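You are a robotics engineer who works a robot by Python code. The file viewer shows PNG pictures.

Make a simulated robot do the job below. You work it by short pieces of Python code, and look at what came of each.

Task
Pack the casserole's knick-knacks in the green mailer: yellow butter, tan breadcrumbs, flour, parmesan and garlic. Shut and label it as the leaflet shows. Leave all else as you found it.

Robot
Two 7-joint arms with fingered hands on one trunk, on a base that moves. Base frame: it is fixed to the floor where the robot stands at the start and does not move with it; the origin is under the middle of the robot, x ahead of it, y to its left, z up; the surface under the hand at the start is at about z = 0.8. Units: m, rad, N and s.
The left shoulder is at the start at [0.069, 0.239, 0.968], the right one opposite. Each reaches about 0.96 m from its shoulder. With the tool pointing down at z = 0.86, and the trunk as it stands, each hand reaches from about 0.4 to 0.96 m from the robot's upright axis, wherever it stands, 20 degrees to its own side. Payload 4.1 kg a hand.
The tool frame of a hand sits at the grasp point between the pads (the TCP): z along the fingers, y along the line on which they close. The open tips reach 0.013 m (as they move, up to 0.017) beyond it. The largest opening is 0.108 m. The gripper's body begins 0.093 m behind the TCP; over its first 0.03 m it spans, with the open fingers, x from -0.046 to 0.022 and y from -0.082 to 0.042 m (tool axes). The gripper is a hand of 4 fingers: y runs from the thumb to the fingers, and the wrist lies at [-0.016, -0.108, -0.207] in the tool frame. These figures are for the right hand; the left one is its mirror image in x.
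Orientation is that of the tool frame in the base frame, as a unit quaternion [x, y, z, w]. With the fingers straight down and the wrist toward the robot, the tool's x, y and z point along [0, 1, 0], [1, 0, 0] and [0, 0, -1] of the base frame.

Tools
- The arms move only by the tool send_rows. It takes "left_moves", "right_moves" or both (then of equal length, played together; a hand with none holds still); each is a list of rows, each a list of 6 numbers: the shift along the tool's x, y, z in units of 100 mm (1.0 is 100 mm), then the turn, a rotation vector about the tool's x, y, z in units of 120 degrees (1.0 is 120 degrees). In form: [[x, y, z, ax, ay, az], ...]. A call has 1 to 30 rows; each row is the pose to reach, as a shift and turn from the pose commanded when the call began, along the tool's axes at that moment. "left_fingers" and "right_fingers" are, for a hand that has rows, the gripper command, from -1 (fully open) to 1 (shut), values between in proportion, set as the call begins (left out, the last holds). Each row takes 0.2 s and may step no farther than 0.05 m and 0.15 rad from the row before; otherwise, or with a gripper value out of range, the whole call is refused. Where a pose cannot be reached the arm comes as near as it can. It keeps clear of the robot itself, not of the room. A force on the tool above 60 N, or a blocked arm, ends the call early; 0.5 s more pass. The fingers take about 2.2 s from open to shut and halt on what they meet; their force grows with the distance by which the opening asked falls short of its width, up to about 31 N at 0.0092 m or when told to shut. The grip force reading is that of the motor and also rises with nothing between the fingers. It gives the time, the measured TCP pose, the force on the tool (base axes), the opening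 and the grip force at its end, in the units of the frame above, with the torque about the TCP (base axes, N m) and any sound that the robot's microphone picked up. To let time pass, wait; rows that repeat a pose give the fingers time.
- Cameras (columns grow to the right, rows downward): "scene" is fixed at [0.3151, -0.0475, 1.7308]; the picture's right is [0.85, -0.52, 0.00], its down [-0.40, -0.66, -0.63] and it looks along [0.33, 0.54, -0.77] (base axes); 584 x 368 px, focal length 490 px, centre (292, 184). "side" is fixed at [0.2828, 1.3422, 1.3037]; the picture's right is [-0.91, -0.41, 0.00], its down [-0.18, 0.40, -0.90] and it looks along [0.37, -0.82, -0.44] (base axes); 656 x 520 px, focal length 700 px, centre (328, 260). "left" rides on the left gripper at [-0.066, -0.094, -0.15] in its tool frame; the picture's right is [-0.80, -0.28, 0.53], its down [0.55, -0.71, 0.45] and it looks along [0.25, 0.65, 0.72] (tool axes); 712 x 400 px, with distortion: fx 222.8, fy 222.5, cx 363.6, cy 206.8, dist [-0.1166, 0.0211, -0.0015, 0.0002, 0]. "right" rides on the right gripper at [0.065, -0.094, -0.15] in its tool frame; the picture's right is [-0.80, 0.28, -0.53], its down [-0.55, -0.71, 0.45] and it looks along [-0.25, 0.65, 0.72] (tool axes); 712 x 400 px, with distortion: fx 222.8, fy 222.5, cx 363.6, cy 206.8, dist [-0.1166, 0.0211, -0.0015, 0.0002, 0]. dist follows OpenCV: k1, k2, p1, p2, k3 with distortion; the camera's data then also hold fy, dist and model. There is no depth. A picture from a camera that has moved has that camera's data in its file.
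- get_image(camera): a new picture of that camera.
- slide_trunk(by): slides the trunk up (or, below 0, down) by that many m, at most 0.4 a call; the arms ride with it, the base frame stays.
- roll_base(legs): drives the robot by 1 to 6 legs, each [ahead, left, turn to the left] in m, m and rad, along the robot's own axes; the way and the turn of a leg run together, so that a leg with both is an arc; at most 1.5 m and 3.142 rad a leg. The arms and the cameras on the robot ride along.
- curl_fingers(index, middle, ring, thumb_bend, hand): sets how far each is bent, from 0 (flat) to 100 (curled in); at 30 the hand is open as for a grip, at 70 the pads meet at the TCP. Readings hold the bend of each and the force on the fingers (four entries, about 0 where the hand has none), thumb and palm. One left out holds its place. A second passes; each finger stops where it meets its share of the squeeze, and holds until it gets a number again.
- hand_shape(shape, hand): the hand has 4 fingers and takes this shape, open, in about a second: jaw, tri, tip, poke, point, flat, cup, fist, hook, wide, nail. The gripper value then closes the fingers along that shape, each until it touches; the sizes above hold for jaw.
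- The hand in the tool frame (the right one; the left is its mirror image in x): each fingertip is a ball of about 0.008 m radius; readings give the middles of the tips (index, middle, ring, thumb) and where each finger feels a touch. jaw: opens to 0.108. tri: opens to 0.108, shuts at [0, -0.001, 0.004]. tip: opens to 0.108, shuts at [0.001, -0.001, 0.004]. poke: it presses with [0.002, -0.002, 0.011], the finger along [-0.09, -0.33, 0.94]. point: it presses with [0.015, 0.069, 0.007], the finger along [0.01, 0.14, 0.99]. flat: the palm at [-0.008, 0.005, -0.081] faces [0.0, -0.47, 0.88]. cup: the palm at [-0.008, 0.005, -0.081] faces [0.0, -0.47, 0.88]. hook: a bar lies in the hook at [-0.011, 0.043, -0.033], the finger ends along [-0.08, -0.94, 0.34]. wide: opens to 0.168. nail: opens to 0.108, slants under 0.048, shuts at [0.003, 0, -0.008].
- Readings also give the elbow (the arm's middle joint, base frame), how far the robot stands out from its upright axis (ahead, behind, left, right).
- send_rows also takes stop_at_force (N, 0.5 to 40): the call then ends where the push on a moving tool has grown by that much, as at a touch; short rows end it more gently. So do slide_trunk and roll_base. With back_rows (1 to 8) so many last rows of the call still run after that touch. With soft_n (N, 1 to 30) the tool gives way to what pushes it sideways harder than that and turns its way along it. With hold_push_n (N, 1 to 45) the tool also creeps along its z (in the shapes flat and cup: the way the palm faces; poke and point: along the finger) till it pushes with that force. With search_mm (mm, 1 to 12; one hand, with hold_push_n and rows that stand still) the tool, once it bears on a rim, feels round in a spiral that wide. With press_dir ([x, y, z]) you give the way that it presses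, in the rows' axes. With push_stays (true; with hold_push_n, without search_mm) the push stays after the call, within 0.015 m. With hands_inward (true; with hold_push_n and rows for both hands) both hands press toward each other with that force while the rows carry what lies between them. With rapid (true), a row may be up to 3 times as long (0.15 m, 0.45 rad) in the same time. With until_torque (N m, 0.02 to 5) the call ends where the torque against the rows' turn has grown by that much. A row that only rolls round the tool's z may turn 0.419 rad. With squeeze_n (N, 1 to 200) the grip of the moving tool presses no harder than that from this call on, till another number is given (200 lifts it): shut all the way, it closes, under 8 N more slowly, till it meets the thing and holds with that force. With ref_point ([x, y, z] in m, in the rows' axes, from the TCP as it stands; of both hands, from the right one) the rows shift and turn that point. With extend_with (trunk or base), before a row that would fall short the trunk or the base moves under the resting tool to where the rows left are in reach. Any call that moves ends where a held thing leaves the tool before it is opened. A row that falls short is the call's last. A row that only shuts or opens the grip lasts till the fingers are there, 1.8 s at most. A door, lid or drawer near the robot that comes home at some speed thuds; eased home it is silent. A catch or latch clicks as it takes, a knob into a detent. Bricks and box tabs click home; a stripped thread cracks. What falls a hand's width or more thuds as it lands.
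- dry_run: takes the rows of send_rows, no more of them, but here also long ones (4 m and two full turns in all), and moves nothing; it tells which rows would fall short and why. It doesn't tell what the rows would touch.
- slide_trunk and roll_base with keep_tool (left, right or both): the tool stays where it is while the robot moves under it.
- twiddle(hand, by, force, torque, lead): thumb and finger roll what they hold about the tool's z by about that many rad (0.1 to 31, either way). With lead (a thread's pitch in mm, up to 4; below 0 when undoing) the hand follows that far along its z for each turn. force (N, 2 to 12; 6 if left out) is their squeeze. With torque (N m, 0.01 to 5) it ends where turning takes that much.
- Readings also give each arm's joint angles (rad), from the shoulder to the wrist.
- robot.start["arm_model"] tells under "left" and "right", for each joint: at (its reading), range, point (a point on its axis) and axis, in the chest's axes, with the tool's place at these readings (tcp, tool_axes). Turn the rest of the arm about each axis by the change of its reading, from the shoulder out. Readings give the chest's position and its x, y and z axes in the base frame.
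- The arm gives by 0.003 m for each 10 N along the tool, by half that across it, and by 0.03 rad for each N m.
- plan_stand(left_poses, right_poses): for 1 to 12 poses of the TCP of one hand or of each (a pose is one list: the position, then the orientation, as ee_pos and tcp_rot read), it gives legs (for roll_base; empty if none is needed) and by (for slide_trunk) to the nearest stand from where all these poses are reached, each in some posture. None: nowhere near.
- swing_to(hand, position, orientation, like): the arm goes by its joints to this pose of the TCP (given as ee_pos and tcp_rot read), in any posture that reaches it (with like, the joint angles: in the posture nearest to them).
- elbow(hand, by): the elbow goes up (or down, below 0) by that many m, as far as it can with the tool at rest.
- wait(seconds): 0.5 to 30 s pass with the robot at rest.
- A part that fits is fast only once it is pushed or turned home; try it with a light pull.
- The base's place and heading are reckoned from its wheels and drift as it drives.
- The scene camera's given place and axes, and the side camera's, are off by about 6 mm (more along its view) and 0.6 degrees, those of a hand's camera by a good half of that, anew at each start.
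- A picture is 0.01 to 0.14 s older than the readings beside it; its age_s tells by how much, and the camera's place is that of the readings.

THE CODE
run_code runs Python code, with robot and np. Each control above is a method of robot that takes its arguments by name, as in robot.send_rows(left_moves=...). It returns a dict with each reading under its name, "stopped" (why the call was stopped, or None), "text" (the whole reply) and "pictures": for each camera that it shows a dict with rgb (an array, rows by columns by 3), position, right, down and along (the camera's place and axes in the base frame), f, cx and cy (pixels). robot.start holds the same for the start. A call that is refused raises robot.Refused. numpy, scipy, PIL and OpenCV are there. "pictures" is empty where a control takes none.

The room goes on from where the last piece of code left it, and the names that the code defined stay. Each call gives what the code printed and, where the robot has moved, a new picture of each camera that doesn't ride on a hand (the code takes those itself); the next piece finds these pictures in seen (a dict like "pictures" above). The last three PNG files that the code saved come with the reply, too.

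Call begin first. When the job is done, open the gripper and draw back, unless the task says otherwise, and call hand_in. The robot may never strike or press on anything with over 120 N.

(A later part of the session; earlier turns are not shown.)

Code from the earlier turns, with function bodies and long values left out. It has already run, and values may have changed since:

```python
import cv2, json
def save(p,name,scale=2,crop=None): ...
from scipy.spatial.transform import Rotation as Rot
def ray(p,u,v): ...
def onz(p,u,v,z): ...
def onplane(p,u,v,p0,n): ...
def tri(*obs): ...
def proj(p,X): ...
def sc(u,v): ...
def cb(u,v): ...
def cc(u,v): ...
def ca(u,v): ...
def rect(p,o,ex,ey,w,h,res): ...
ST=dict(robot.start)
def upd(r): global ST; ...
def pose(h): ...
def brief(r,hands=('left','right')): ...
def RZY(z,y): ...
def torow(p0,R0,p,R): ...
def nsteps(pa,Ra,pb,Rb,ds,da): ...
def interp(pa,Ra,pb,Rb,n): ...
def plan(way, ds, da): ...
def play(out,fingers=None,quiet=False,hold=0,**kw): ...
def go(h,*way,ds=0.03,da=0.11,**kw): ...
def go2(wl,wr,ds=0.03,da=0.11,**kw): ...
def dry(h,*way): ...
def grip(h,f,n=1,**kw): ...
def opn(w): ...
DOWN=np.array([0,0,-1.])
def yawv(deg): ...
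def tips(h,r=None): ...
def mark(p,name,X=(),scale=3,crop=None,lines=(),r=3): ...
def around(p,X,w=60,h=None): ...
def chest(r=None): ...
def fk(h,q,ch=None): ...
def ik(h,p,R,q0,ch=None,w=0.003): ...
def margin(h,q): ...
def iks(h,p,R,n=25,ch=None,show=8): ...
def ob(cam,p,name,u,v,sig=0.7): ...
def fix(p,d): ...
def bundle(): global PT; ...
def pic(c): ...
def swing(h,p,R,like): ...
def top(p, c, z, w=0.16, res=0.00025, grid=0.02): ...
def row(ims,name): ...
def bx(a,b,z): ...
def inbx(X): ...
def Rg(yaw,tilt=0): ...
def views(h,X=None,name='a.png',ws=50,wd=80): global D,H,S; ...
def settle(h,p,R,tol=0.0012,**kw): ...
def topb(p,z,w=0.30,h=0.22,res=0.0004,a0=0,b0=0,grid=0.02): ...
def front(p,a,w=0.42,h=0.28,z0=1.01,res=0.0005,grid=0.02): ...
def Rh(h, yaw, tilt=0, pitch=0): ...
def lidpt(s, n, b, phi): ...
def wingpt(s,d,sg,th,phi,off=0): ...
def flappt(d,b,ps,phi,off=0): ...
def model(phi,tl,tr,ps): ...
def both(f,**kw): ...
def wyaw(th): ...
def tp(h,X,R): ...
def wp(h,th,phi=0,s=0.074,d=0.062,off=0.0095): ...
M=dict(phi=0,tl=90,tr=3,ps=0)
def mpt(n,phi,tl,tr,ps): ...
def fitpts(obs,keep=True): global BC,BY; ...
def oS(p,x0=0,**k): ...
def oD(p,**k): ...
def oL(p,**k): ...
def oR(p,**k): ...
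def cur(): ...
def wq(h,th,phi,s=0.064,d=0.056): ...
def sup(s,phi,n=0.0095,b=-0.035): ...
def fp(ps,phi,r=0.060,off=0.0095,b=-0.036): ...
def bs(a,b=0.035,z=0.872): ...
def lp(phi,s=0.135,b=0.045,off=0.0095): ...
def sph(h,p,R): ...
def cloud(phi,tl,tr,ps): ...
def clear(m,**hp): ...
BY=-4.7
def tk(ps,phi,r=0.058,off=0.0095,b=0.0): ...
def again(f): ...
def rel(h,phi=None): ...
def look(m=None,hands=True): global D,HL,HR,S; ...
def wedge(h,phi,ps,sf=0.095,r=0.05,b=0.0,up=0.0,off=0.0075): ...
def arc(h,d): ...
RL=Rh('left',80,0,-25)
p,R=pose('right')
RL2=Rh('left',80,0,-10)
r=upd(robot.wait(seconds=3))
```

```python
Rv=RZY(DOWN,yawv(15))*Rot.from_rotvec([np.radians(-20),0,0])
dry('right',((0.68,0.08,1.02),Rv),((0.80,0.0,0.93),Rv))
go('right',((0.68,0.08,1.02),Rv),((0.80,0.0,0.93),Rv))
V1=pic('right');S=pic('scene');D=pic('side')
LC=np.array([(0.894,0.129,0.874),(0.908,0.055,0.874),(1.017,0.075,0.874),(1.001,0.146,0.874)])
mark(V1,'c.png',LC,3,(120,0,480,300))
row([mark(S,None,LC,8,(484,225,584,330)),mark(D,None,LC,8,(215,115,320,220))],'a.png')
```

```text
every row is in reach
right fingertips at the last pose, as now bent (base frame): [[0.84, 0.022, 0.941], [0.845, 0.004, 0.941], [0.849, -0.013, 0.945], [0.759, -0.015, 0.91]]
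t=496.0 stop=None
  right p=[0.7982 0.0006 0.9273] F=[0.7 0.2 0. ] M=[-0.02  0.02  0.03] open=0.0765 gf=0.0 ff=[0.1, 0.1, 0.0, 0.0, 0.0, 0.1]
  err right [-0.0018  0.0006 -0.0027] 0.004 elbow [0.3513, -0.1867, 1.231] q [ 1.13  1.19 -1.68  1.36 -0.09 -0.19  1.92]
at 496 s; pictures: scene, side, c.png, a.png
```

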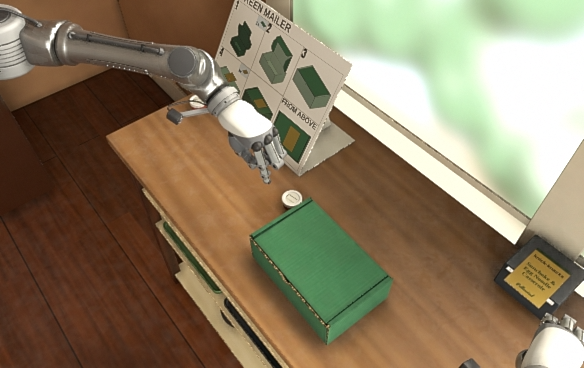

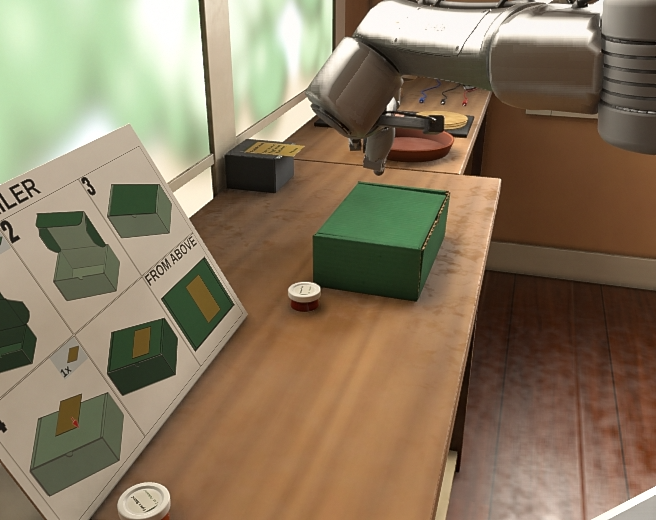

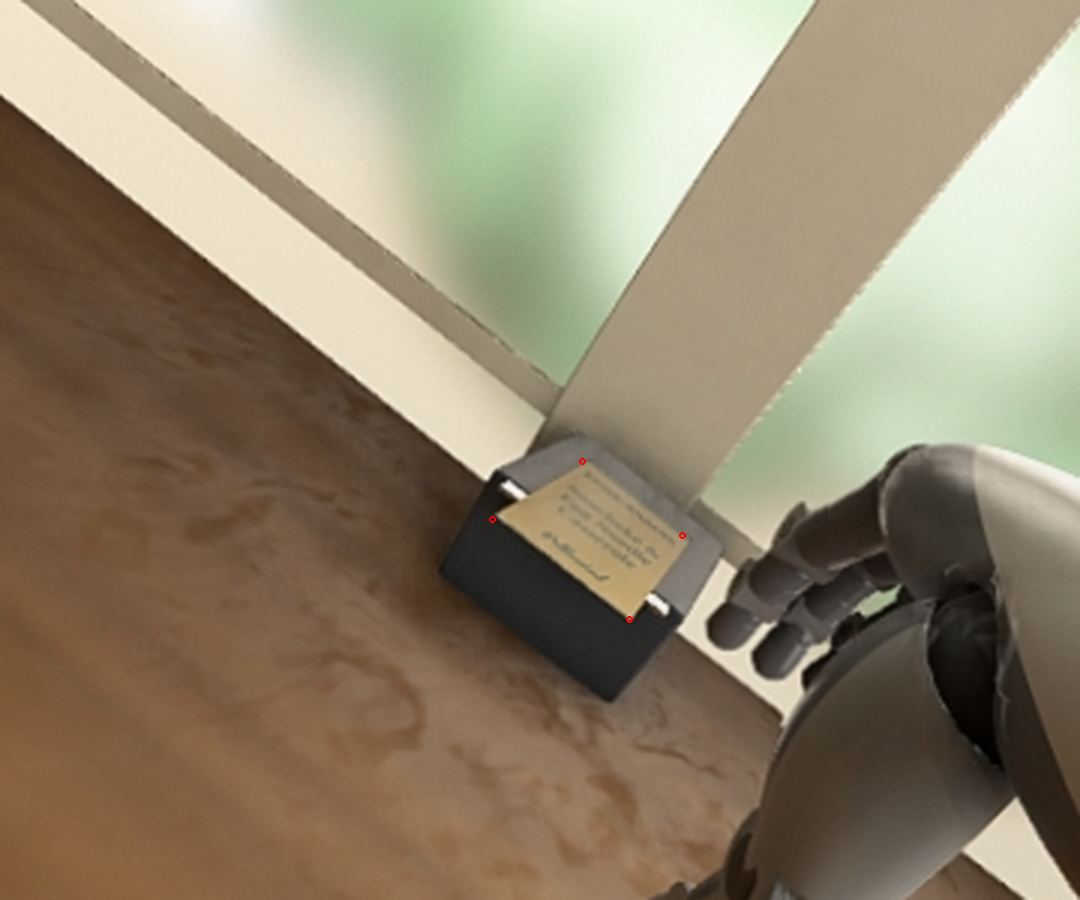

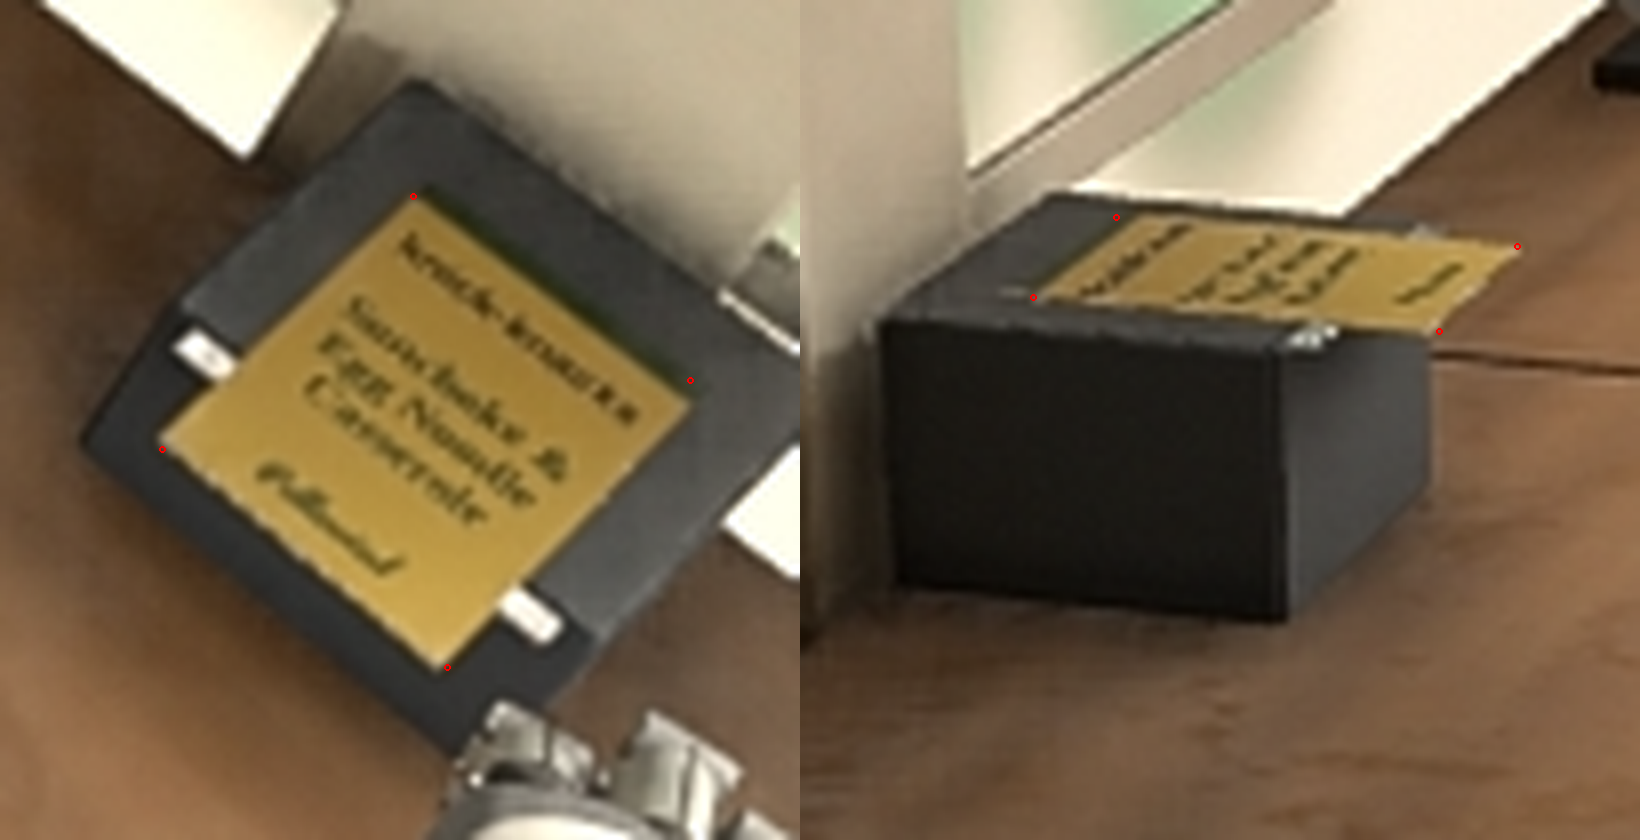

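```python
s_=lambda u,v:(S,484+u/8,225+v/8);d_=lambda u,v:(D,215+(u-800)/8,115+v/8);v_=lambda u,v:(V1,120+u/3,v/3)
Q={}
for n,o in dict(FL=(s_(160,440),d_(1438,335),v_(496,514)),FR=(s_(441,672),d_(1520,246),v_(629,620)),BL=(s_(416,196),d_(1035,297),v_(586,462)),BR=(s_(693,406),d_(1138,215),v_(686,539)),
   tFL=(s_(178,312),d_(1283,350),v_(498,470)),tFR=(s_(603,640),v_(683,618)),bFL=(s_(80,440),d_(1285,620),v_(440,571)),bFR=(d_(1432,487),v_(610,701)),barL=(s_(182,343),d_(1300,340),v_(502,484)),barR=(s_(555,633),v_(668,611))).items():
    Q[n],e=tri(*o);print(n,Q[n],np.round(e*1000,1))
LF=(Q['FL']+Q['FR'])/2;LB=(Q['BL']+Q['BR'])/2
print(LF,LB,np.linalg.norm(LB-LF),np.linalg.norm(Q['FL']-Q['FR']),np.degrees(np.arctan2(*(LB-LF)[1::-1])),np.degrees(np.arctan2(*(Q['FL']-Q['FR'])[1::-1]))-90)
u=(LB-LF)/np.linalg.norm(LB-LF)
for n in Q: print(n,round((Q[n]-LF)@u,4))
LYAW=np.degrees(np.arctan2(*(LB-LF)[1::-1]))
for nm,zz,yy in [('thumb on top',0,-1),('thumb under',30,1)]:
    z=yawv(LYAW)*np.cos(np.radians(zz))+DOWN*np.sin(np.radians(zz))
    R=RZY(z,[0,0,yy]);print(nm);iks('right',LF+0.012*u,R,n=30,show=6)
    print(' place');z=yawv(BY)*np.cos(np.radians(zz+20))+DOWN*np.sin(np.radians(zz+20));iks('right',bx(-0.04,-0.0186,0.92),RZY(z,[0,0,yy]),n=30,show=6)
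```

```text
FL [0.8948 0.1304 0.8748] [0.7 1.7 1.7]
FR [0.9067 0.055  0.8739] [0.8 0.6 0.4]
BL [1.0014 0.145  0.8744] [0.6 0.5 0.9]
BR [1.0124 0.0708 0.8746] [1.1 0.5 1.1]
tFL [0.9259 0.1538 0.8738] [0.1 1.7 1.7]
tFR [0.9451 0.0397 0.8723] [1.2 1.2]
bFL [0.927  0.1558 0.8021] [0.8 1.  1.2]
bFR [0.9439 0.0396 0.7994] [1.9 1.9]
barL [0.9228 0.1473 0.8727] [1.5 1.  0.7]
barR [0.9348 0.0468 0.8754] [0.9 0.9]
[0.9008 0.0927 0.8744] [1.0069 0.1079 0.8745] 0.10721773885899642 0.07630726897084157 8.165280149875494 8.974362090529894
FL -0.0005
FR 0.0005
BL 0.1071
BR 0.1074
tFL 0.0336
tFR 0.0363
bFL 0.0348
bFR 0.035
barL 0.0295
barR 0.0272
thumb on top
0.87 [ 0.93  0.63 -1.22  0.91  0.37 -0.44 -1.98] elbow [ 0.4  -0.04  1.08]
0.87 [ 0.97  0.65 -1.32  0.91  0.36 -0.41 -1.88] elbow [ 0.41 -0.04  1.09]
0.66 [ 0.83  0.52 -0.83  0.9   0.35 -0.54 -2.34] elbow [ 0.38 -0.02  1.04]
0.59 [ 1.03  0.64 -1.1   0.62 -2.09  0.35  0.37] elbow [ 0.42 -0.03  1.11]
0.57 [ 1.19  0.65 -1.66  0.6  -1.77  0.19  0.56] elbow [ 0.44 -0.02  1.15]
0.57 [ 0.92  0.58 -0.7   0.65 -2.29  0.44  0.19] elbow [ 0.4  -0.03  1.08]
 place
0.66 [ 1.64  0.53 -1.84  1.79 -2.2   1.11  1.9 ] elbow [0.46 0.08 1.3 ]
0.47 [ 1.25  0.6  -1.37  1.82 -2.39  1.43  1.57] elbow [0.45 0.01 1.18]
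0.43 [ 1.42  0.61 -1.84  2.08  0.64 -1.32 -1.06] elbow [0.46 0.02 1.22]
0.43 [ 1.49  0.6  -1.91  2.08  0.65 -1.27 -0.99] elbow [0.46 0.03 1.25]
0.43 [ 1.51  0.6  -1.94  2.08  0.66 -1.25 -0.97] elbow [0.46 0.04 1.26]
0.43 [ 1.6   0.57 -2.03  2.08  0.67 -1.18 -0.89] elbow [0.47 0.05 1.28]
thumb under
0.78 [ 0.82  0.52 -0.84  0.82  1.67  0.52 -0.64] elbow [ 0.38 -0.02  1.03]
0.78 [ 0.75  0.44 -0.56  0.81  1.39  0.4  -0.63] elbow [ 0.37 -0.    1.01]
0.77 [ 0.93  0.58 -1.21  0.8   1.93  0.67 -0.57] elbow [ 0.4  -0.02  1.07]
0.76 [ 0.74  0.4  -0.47  0.8   1.26  0.36 -0.58] elbow [0.36 0.01 1.  ]
0.68 [ 1.06  0.58 -1.62  0.77  2.18  0.82 -0.43] elbow [ 0.42 -0.01  1.1 ]
0.67 [ 0.73  0.29 -0.22  0.71  0.75  0.32 -0.3 ] elbow [0.36 0.04 0.99]
 place
0.65 [ 0.32  0.27 -0.89  1.87 -0.78 -1.19  1.18] elbow [0.22 0.02 0.89]
0.57 [ 0.25  0.17 -0.79  1.86 -0.82 -1.1   1.07] elbow [0.18 0.05 0.88]
0.52 [ 0.69  0.54 -1.34  1.91 -0.57 -1.49  1.62] elbow [ 0.34 -0.04  0.99]
0.28 [ 1.29  0.58 -2.02  1.99 -0.19 -1.72  2.27] elbow [0.45 0.01 1.17]
0.24 [ 0.21  0.15 -0.47  2.11  2.62  1.09 -2.51] elbow [0.17 0.05 0.88]
0.15 [ 1.86  0.16 -2.32  1.92 -2.71  1.62 -0.39] elbow [0.43 0.23 1.33]
at 496 s; pictures: none, as the robot has not moved
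```

```python
LYAW=8.6;u=yawv(LYAW);v=yawv(LYAW+90)
def Rlab(yaw,th): return RZY(yawv(yaw)*np.cos(np.radians(th))+DOWN*np.sin(np.radians(th)),DOWN)
go('right',((0.76,0.0,1.05),None),fingers=opn(0.034))
q0=np.array(ST['right_joint angles']);P=np.array([0.80,0.05,1.02])
q1,e=ik('right',P,Rlab(LYAW,0),np.array([1.2,0.9,-1.4,1.3,0.37,-0.5,-1.7]));print(np.round(q1,2),e)
for t in np.linspace(0,1,9):
    p,R,J=fk('right',q0+(q1-q0)*t);print(round(t,2),p,'cam',p+R.apply([0.065,-0.094,-0.15]))
```

```text
t=498.1 stop=None
  right p=[0.7592 0.     1.0516] F=[ 0.1  0.1 -0.6] M=[0.01 0.01 0.  ] open=0.0362 gf=0.1 ff=[0.0, 0.0, 0.0, 0.0, 0.1, 0.0]
  err right [-0.0008  0.      0.0016] 0.004 elbow [0.3203, -0.2082, 1.349] q [ 1.54  1.4  -2.02  1.68  0.13 -0.26  1.85]
[ 1.09  1.18 -1.47  1.74  0.35 -0.71 -1.64] 2.645191423249052e-05
0.0 [ 0.7576 -0.0032  1.0533] cam [0.6054 0.0223 1.1617]
0.12 [ 0.7639 -0.0054  1.0411] cam [0.5974 0.0189 1.1264]
0.25 [ 0.7717 -0.0077  1.0335] cam [0.595  0.0062 1.0978]
0.38 [ 0.7802 -0.008   1.0302] cam [ 0.5981 -0.0117  1.079 ]
0.5 [ 0.7884 -0.0047  1.0299] cam [ 0.6062 -0.0303  1.071 ]
0.62 [0.7953 0.003  1.0307] cam [ 0.6181 -0.0451  1.0734]
0.75 [0.8    0.0154 1.0305] cam [ 0.6323 -0.0524  1.0838]
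0.88 [0.8018 0.0315 1.0275] cam [ 0.6473 -0.0499  1.0987]
1.0 [0.8  0.05 1.02] cam [ 0.6614 -0.0367  1.114 ]
at 498 s; pictures: scene, side
```

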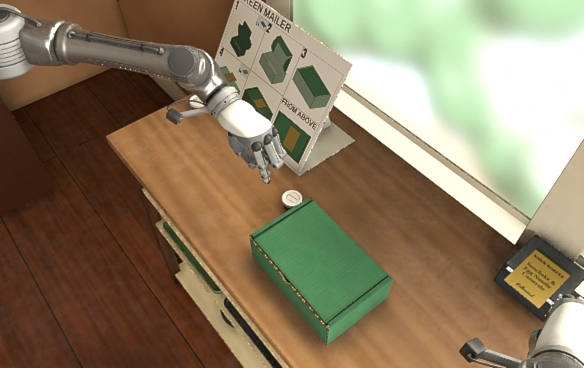

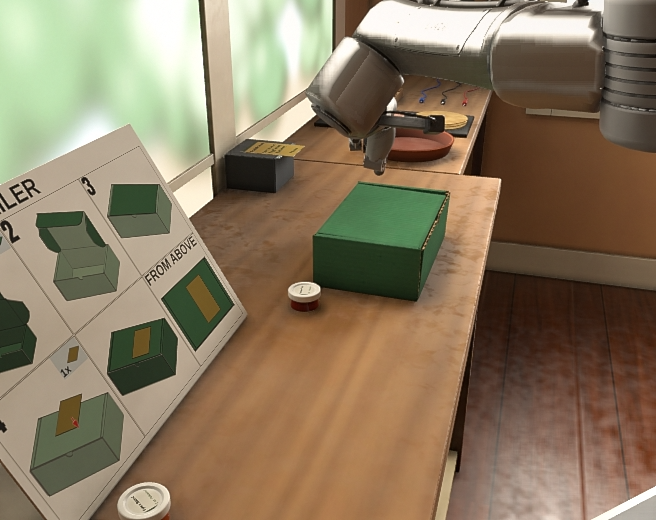

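```python
swing('right',P,Rlab(LYAW,0),q1)
RP=Rlab(LYAW,0)
print(np.round(RP.as_matrix(),2))
G0=LF+0.008*u-RP.apply([-0.002,0,0])
go('right',(G0-0.06*u+[0,0,0.04],RP),(G0-0.045*u,RP),ds=0.02)
print(ST['right_fingertips'])
V1=pic('right');S=pic('scene');D=pic('side')
LC=np.array([Q[k] for k in ['FL','FR','BR','BL']])
mark(V1,'c.png',np.r_[LC,tips('right')],3,(120,50,480,350))
row([mark(S,None,np.r_[LC,tips('right')],7,(464,225,584,345)),mark(D,None,np.r_[LC,tips('right')],7,(215,100,350,220))],'a.png')
mark(D,'b.png',(),4,(0,160,260,520))
```

```text
ik [ 1.09  1.18 -1.47  1.74  0.35 -0.71 -1.63] 1.0082379568104388e-08
t=502.1 stop=None
  right p=[0.7996 0.0517 1.0196] F=[ 0.1  0.4 -0.2] M=[0.01 0.02 0.  ] open=0.0362 gf=0.0 ff=[0.1, 0.0, 0.0, 0.0, 0.0, 0.0]
[1.07, 1.183, -1.459, 1.749, 0.332, -0.705, -1.632] [0.3493, -0.1893, 1.2235]
[[ 0.15  0.    0.99]
 [-0.99  0.    0.15]
 [ 0.   -1.    0.  ]]
t=505.1 stop=None
  right p=[0.8649 0.0824 0.8753] F=[ 0.3 -0.3  0.8] M=[-0.02 -0.01 -0.02] open=0.0362 gf=0.3 ff=[0.1, 0.0, 0.0, 0.1, 0.0, 0.1]
  err right [ 0.0004 -0.0028  0.0009] 0.007 elbow [0.3841, -0.0962, 1.1113] q [ 0.94  0.81 -1.43  1.17  0.16 -0.48 -1.59]
[[0.0083, 0.0245, 0.0036], [-0.0094, 0.025, 0.004], [-0.0273, 0.0249, 0.0005], [-0.002, -0.0251, 0.0027]]
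at 505 s; pictures: scene, side, c.png, a.png, b.png
```

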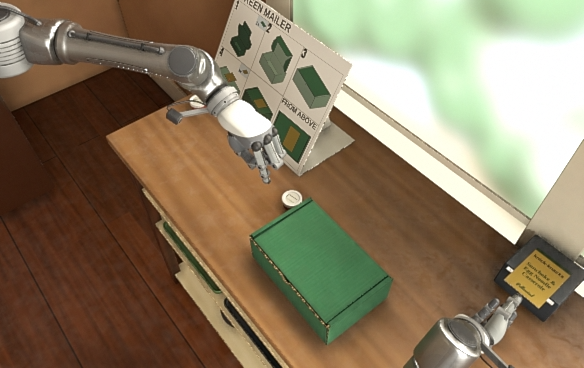

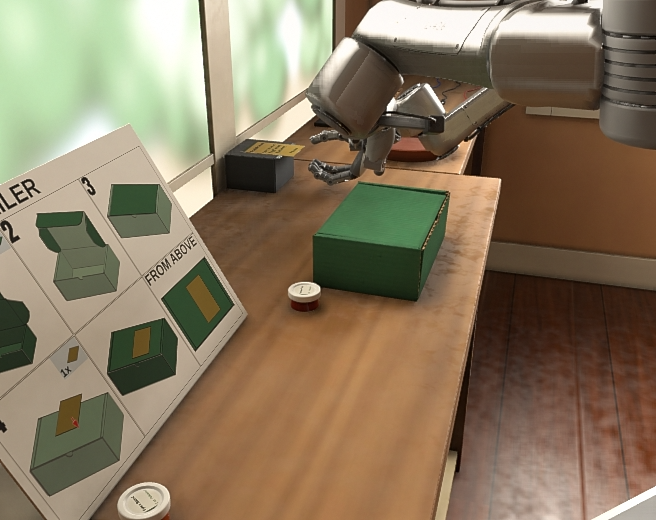

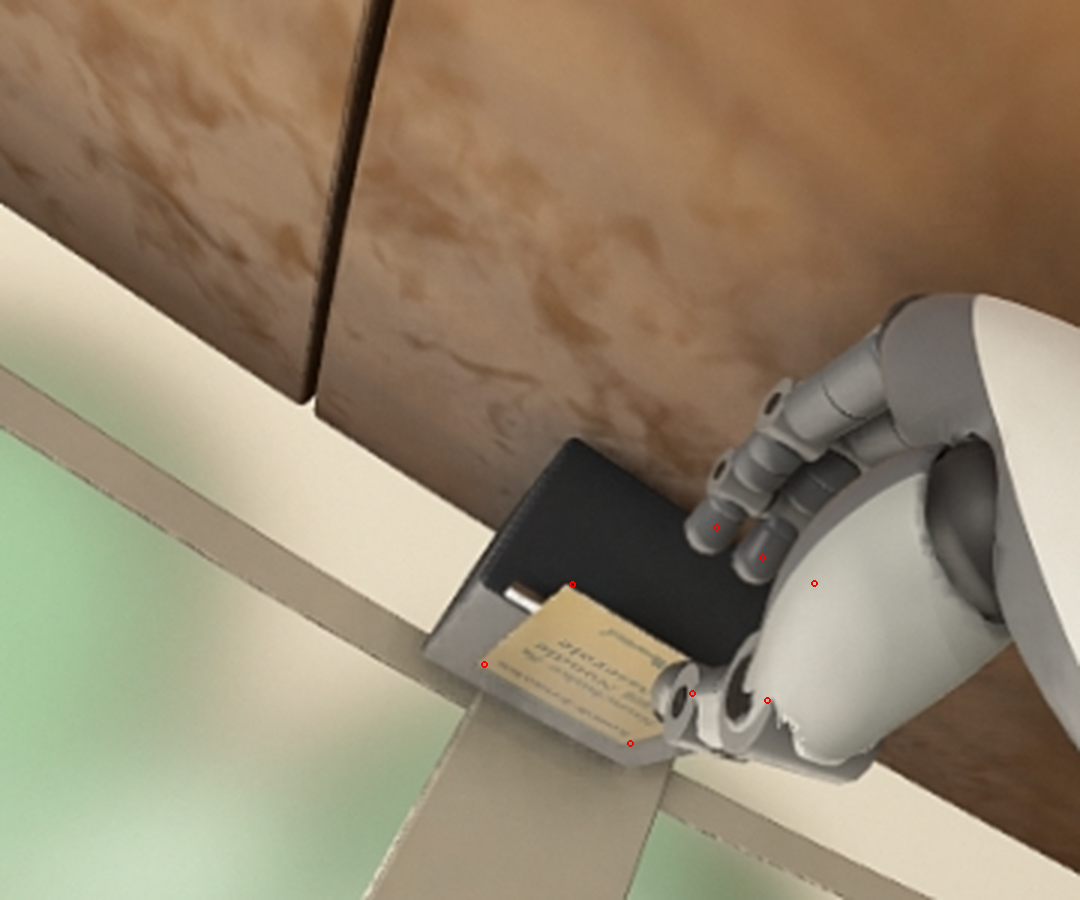

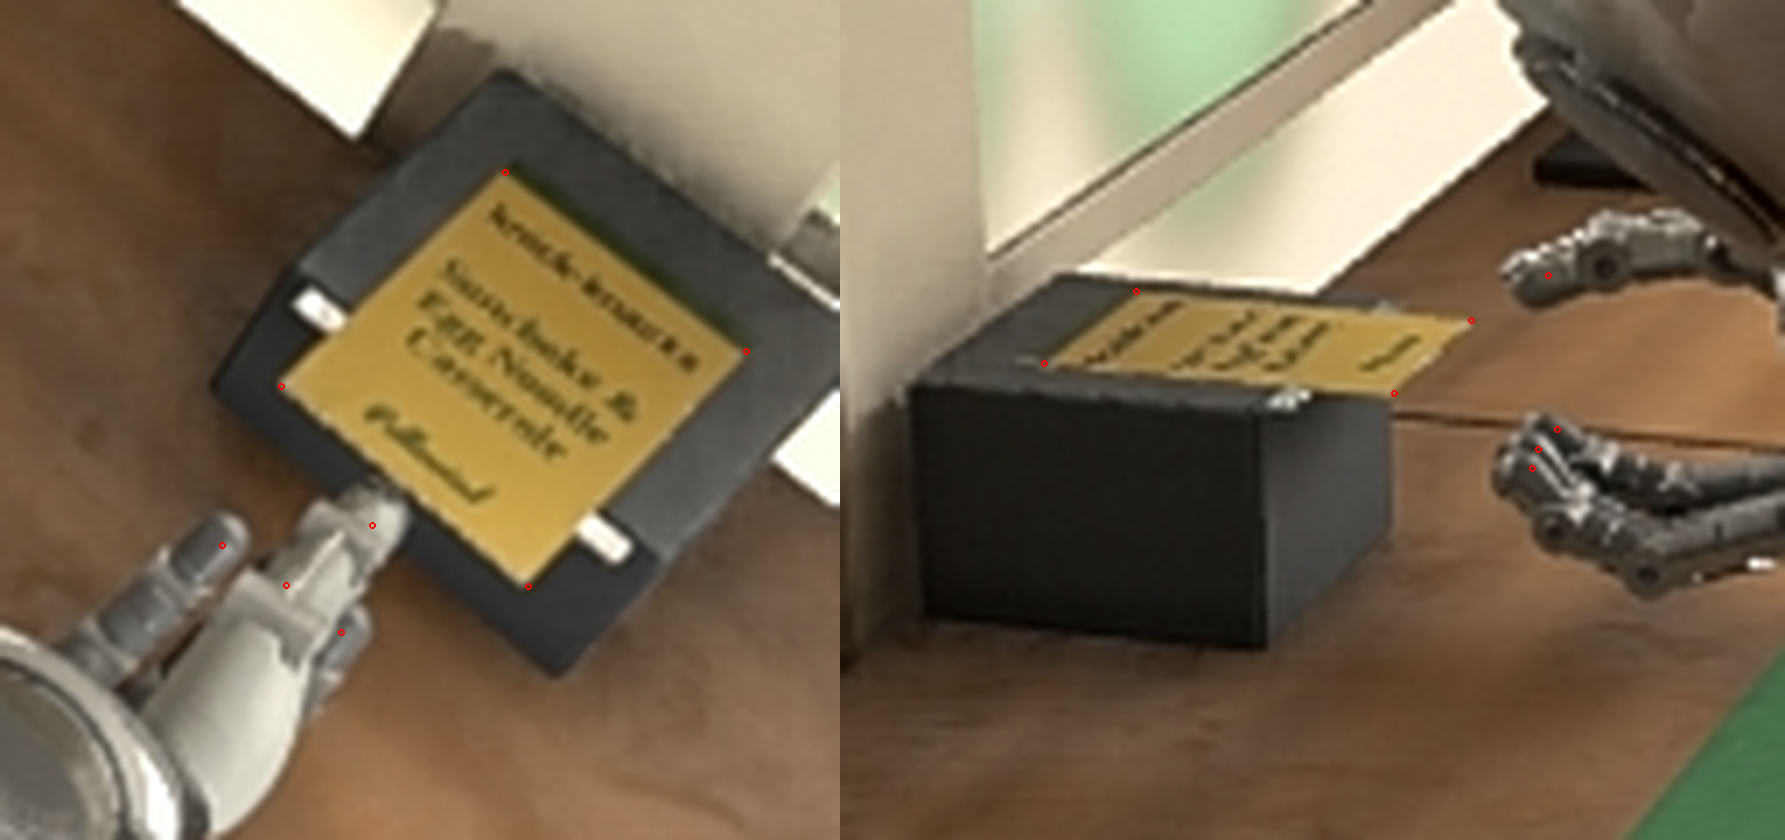

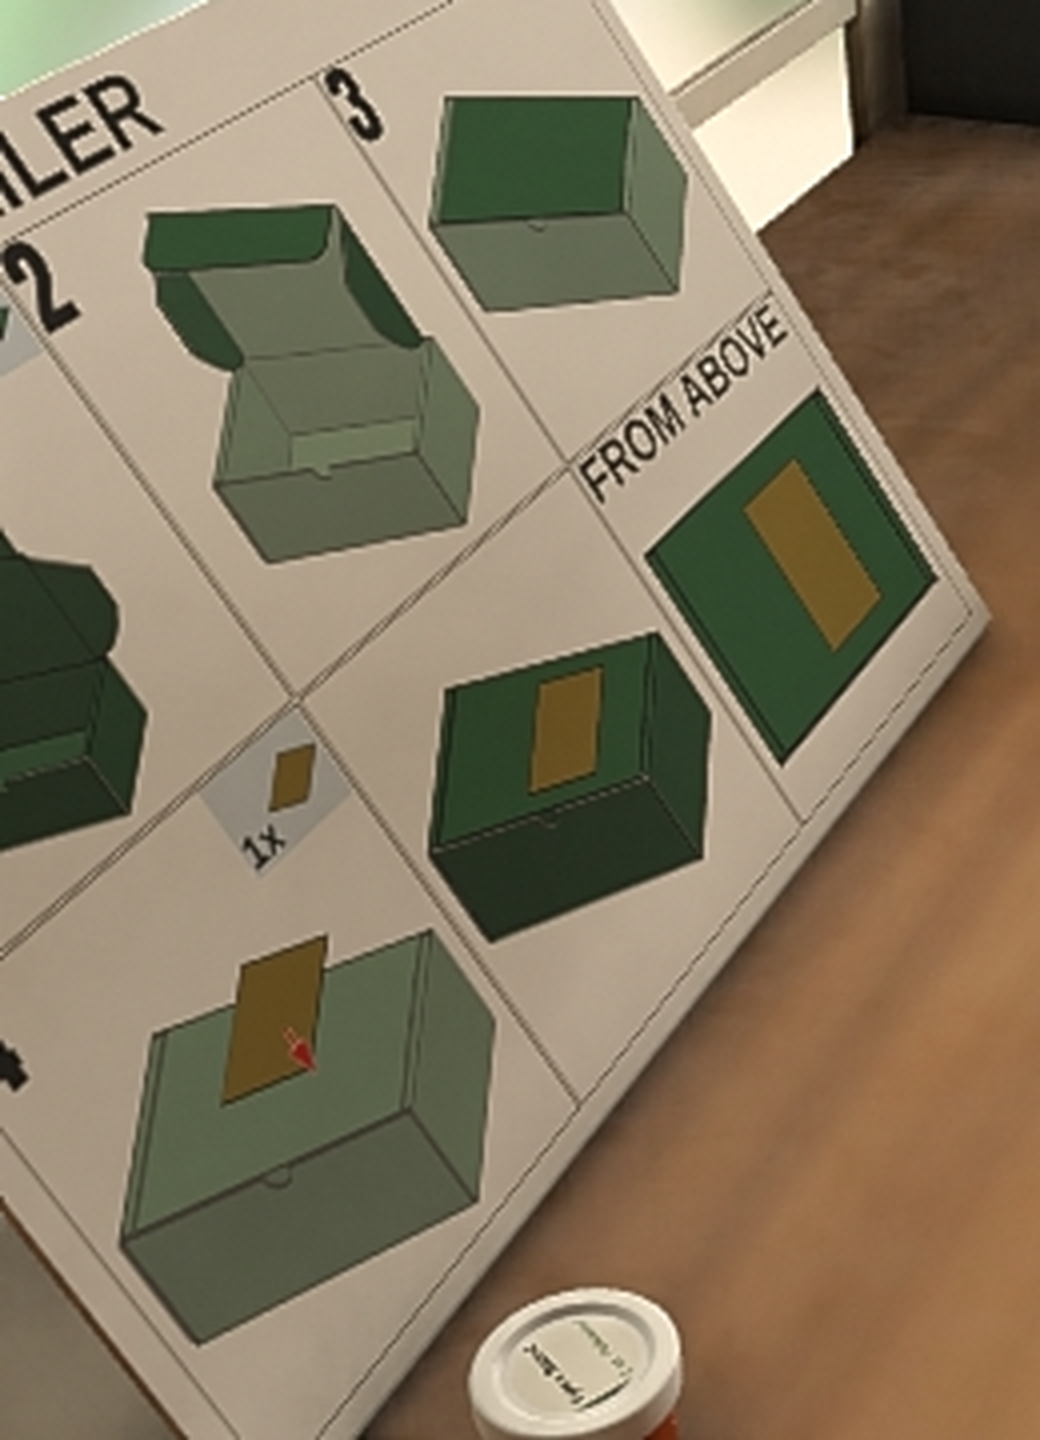

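```python
Hm=cv2.getPerspectiveTransform(np.float32([(648,553),(820,390),(936,578),(782,762)]),np.float32([(0.079,0.122),(0.079,-0.122),(-0.079,-0.122),(-0.079,0.122)]))
L=cv2.perspectiveTransform(np.float32([[(744,510),(798,460),(882,596),(834,650)]]),Hm)[0];print(L,L.mean(0))
r=go('right',(G0,RP),ds=0.006,stop_at_force=3,hold=1)
r=grip('right',opn(0.014),3)
print(ST['right_fingertips'],[(round((t-LF)@u,4),round((t-LF)@v,4),round(t[2],4)) for t in tips('right')])
def lookL():
    global V1,S,D,VL
    V1=pic('right');S=pic('scene');D=pic('side');VL=pic('left')
    mark(V1,'c.png',np.r_[LC,tips('right')],3,(120,80,480,380))
    row([mark(S,None,np.r_[LC,tips('right')],7,(464,225,584,345)),mark(D,None,np.r_[LC,tips('right')],7,(215,100,350,220))],'a.png')
lookL()
```

```text
[[ 0.0556  0.02  ]
 [ 0.0541 -0.0579]
 [-0.0569 -0.0572]
 [-0.0561  0.0184]] [-0.0008 -0.0192]
t=507.4 stop=None
  right p=[0.9095 0.0926 0.8758] F=[-0.3 -0.7  0.1] M=[ 0.01 -0.01  0.  ] open=0.0362 gf=0.0 ff=[0.1, 0.0, 0.1, 0.0, 0.0, 0.0]
  err right [0.0005 0.0007 0.0014] 0.004 elbow [0.408, -0.0447, 1.113] q [ 1.02  0.68 -1.5   0.92  0.29 -0.35 -1.67]
t=509.8 stop=None
  right p=[0.9103 0.094  0.874 ] F=[-0.3  0.  -0.1] M=[-0.02  0.03  0.01] open=0.0151 gf=0.0 ff=[0.0, 0.1, 0.0, 0.0, 0.1, 0.0]
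[[0.0086, 0.0149, 0.0041], [-0.0101, 0.014, 0.0039], [-0.0271, 0.0153, 0.0], [0.0002, -0.0146, 0.0031]] [(np.float64(0.0138), np.float64(-0.0087), np.float64(0.8591)), (np.float64(0.0135), np.float64(0.01), np.float64(0.86)), (np.float64(0.0095), np.float64(0.027), np.float64(0.8587)), (np.float64(0.0127), np.float64(-0.0003), np.float64(0.8886))]
at 510 s; pictures: scene, side, c.png, a.png
```

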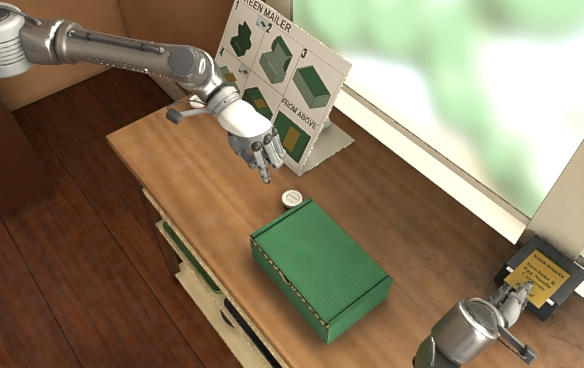

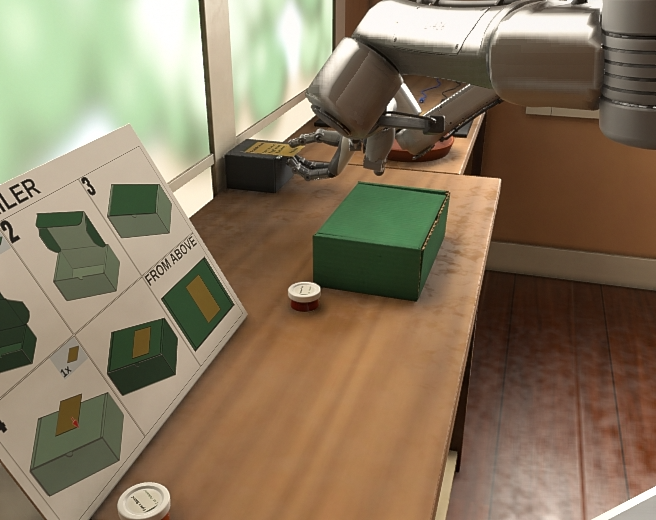

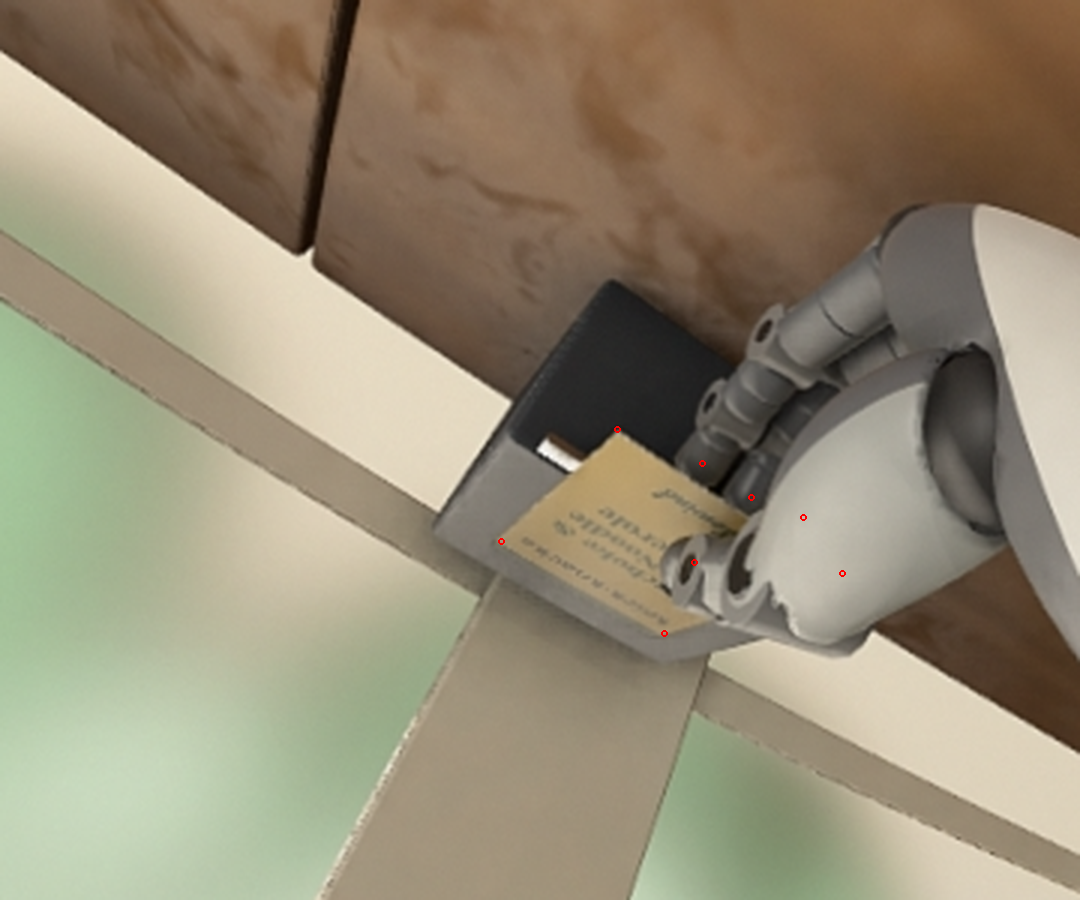

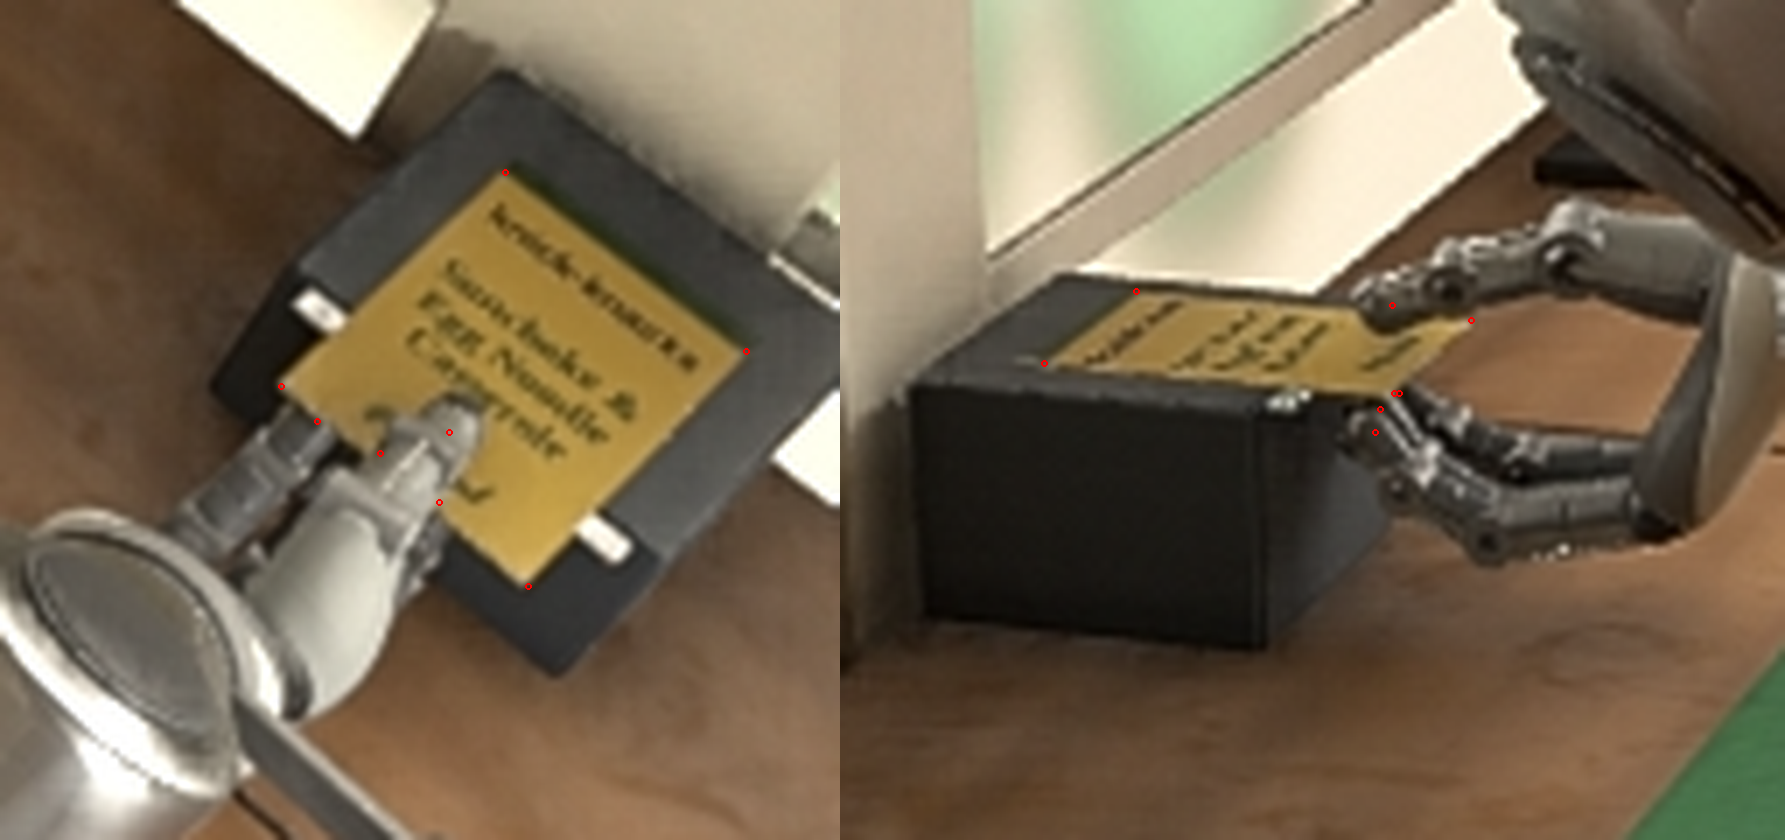

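```python
r=grip('right',1,5,squeeze_n=8)
print(ST['right_fingertips'],[l for l in r['text'].split('\n') if 'right_touch' in l or 'sound' in l])
lookL()
```

```text
t=511.9 stop=None
  right p=[0.9105 0.0942 0.8738] F=[-0.2  0.2  2.3] M=[-0.06 -0.06 -0.03] open=0.0000 gf=8.1 ff=[2.0, 2.4, 1.8, 0.0, 7.8, 0.0]
[[0.0079, 0.0055, 0.003], [-0.0096, 0.0041, 0.0039], [-0.0263, 0.004, 0.0016], [0.0006, -0.0076, 0.0029]] ['right_touch: [[0.0087, -0.0008, 0.0038], [-0.0099, -0.0024, 0.0035], [-0.0271, -0.0023, 0.0002], [0.0012, -0.0015, 0.0038]]']
at 512 s; pictures: scene, side, c.png, a.png
```

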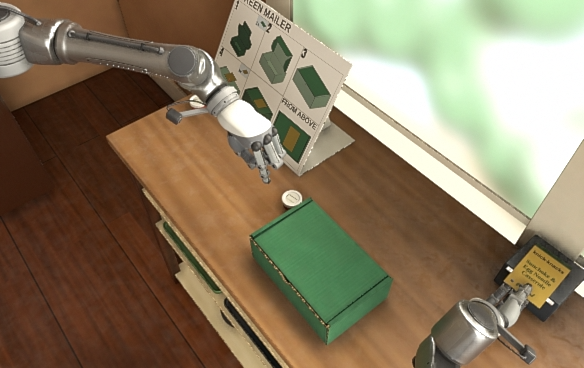

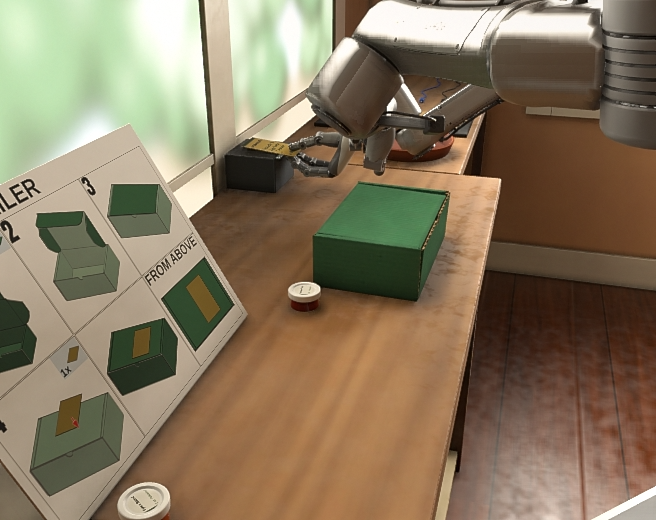

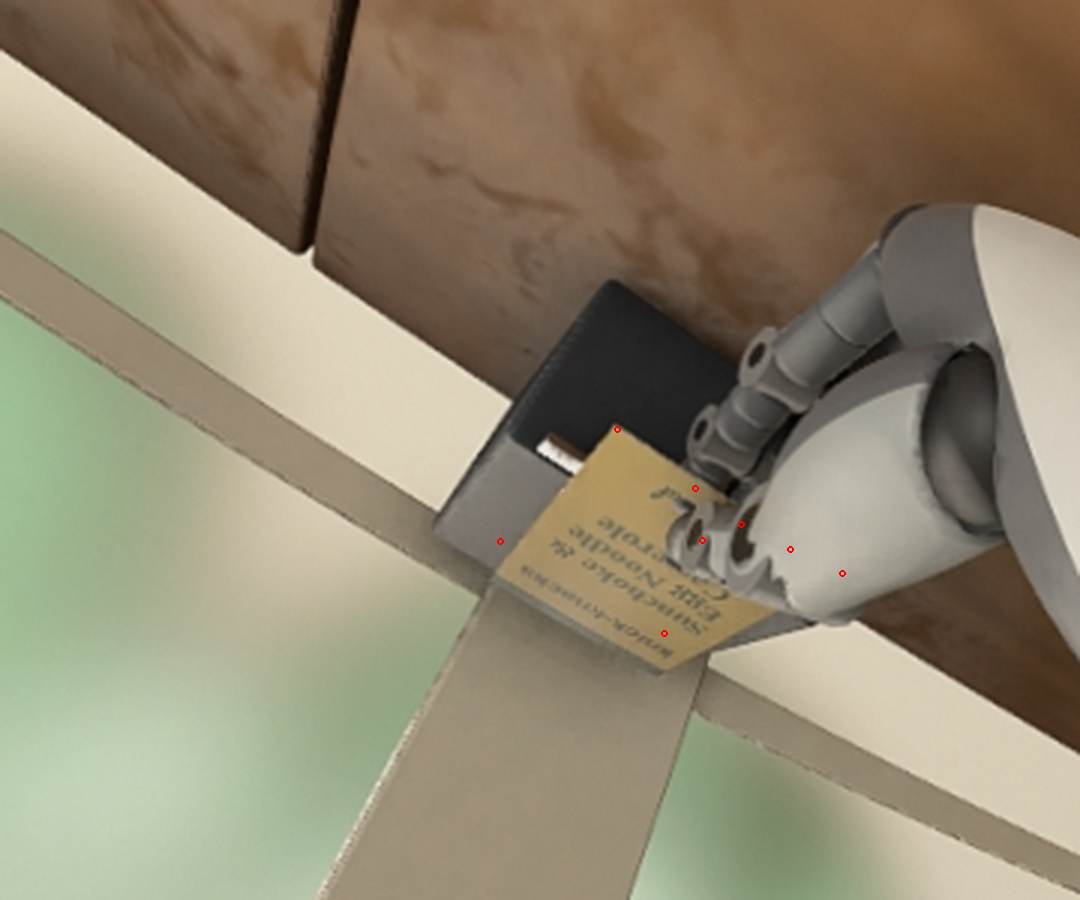

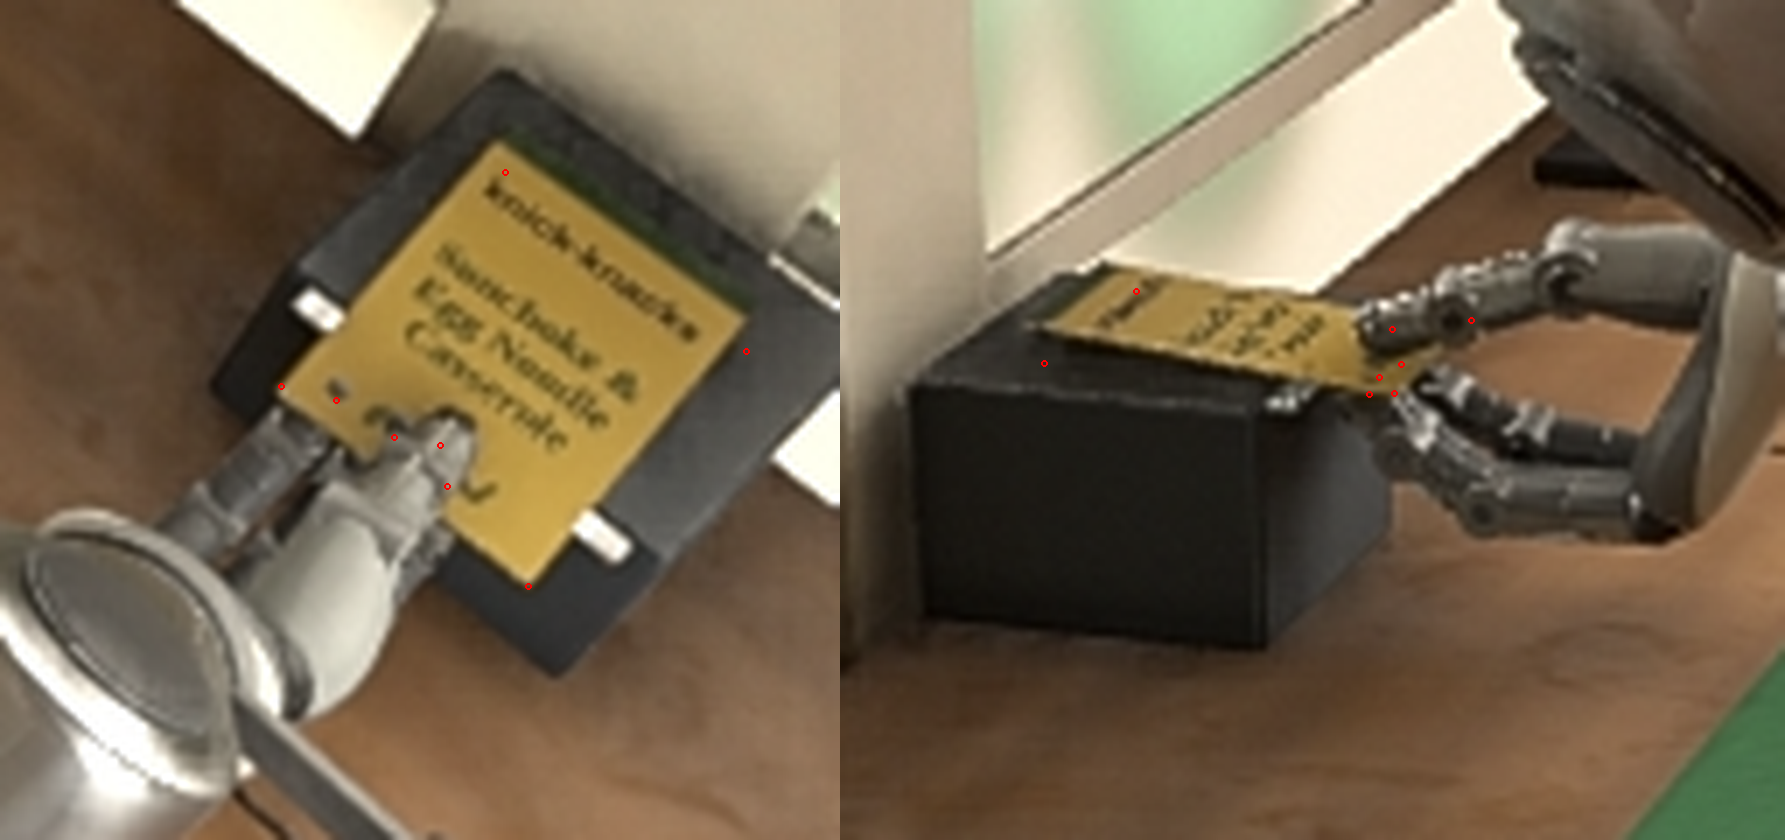

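```python
p,R=pose('right')
r=go('right',(p+[0,0,0.008],R),(p+[0,0,0.03]-0.02*u,R),ds=0.004,stop_at_force=5,hold=1)
print(ST['right_fingertips'],[l for l in r['text'].split('\n') if 'right_touch' in l or 'sound' in l])
lookL()
```

```text
t=514.6 stop=None
  right p=[0.8895 0.0902 0.9036] F=[-0.1  0.5 -0.7] M=[0.   0.03 0.  ] open=0.0000 gf=7.8 ff=[3.6, 3.5, 0.3, 0.0, 7.3, 0.0]
  err right [-0.0012 -0.001  -0.0002] 0.003 elbow [0.4025, -0.0828, 1.1351] q [ 1.03  0.8  -1.49  1.13  0.27 -0.46 -1.64]
[[0.0081, 0.0074, 0.0045], [-0.0091, 0.004, 0.0035], [-0.0271, 0.0022, 0.0003], [0.0013, -0.0065, 0.0034]] ['right_touch: [[0.0093, 0.0019, 0.004], [-0.0078, -0.0014, 0.0032], -, [-0.0002, -0.001, 0.0043]]']
at 515 s; pictures: scene, side, c.png, a.png
```

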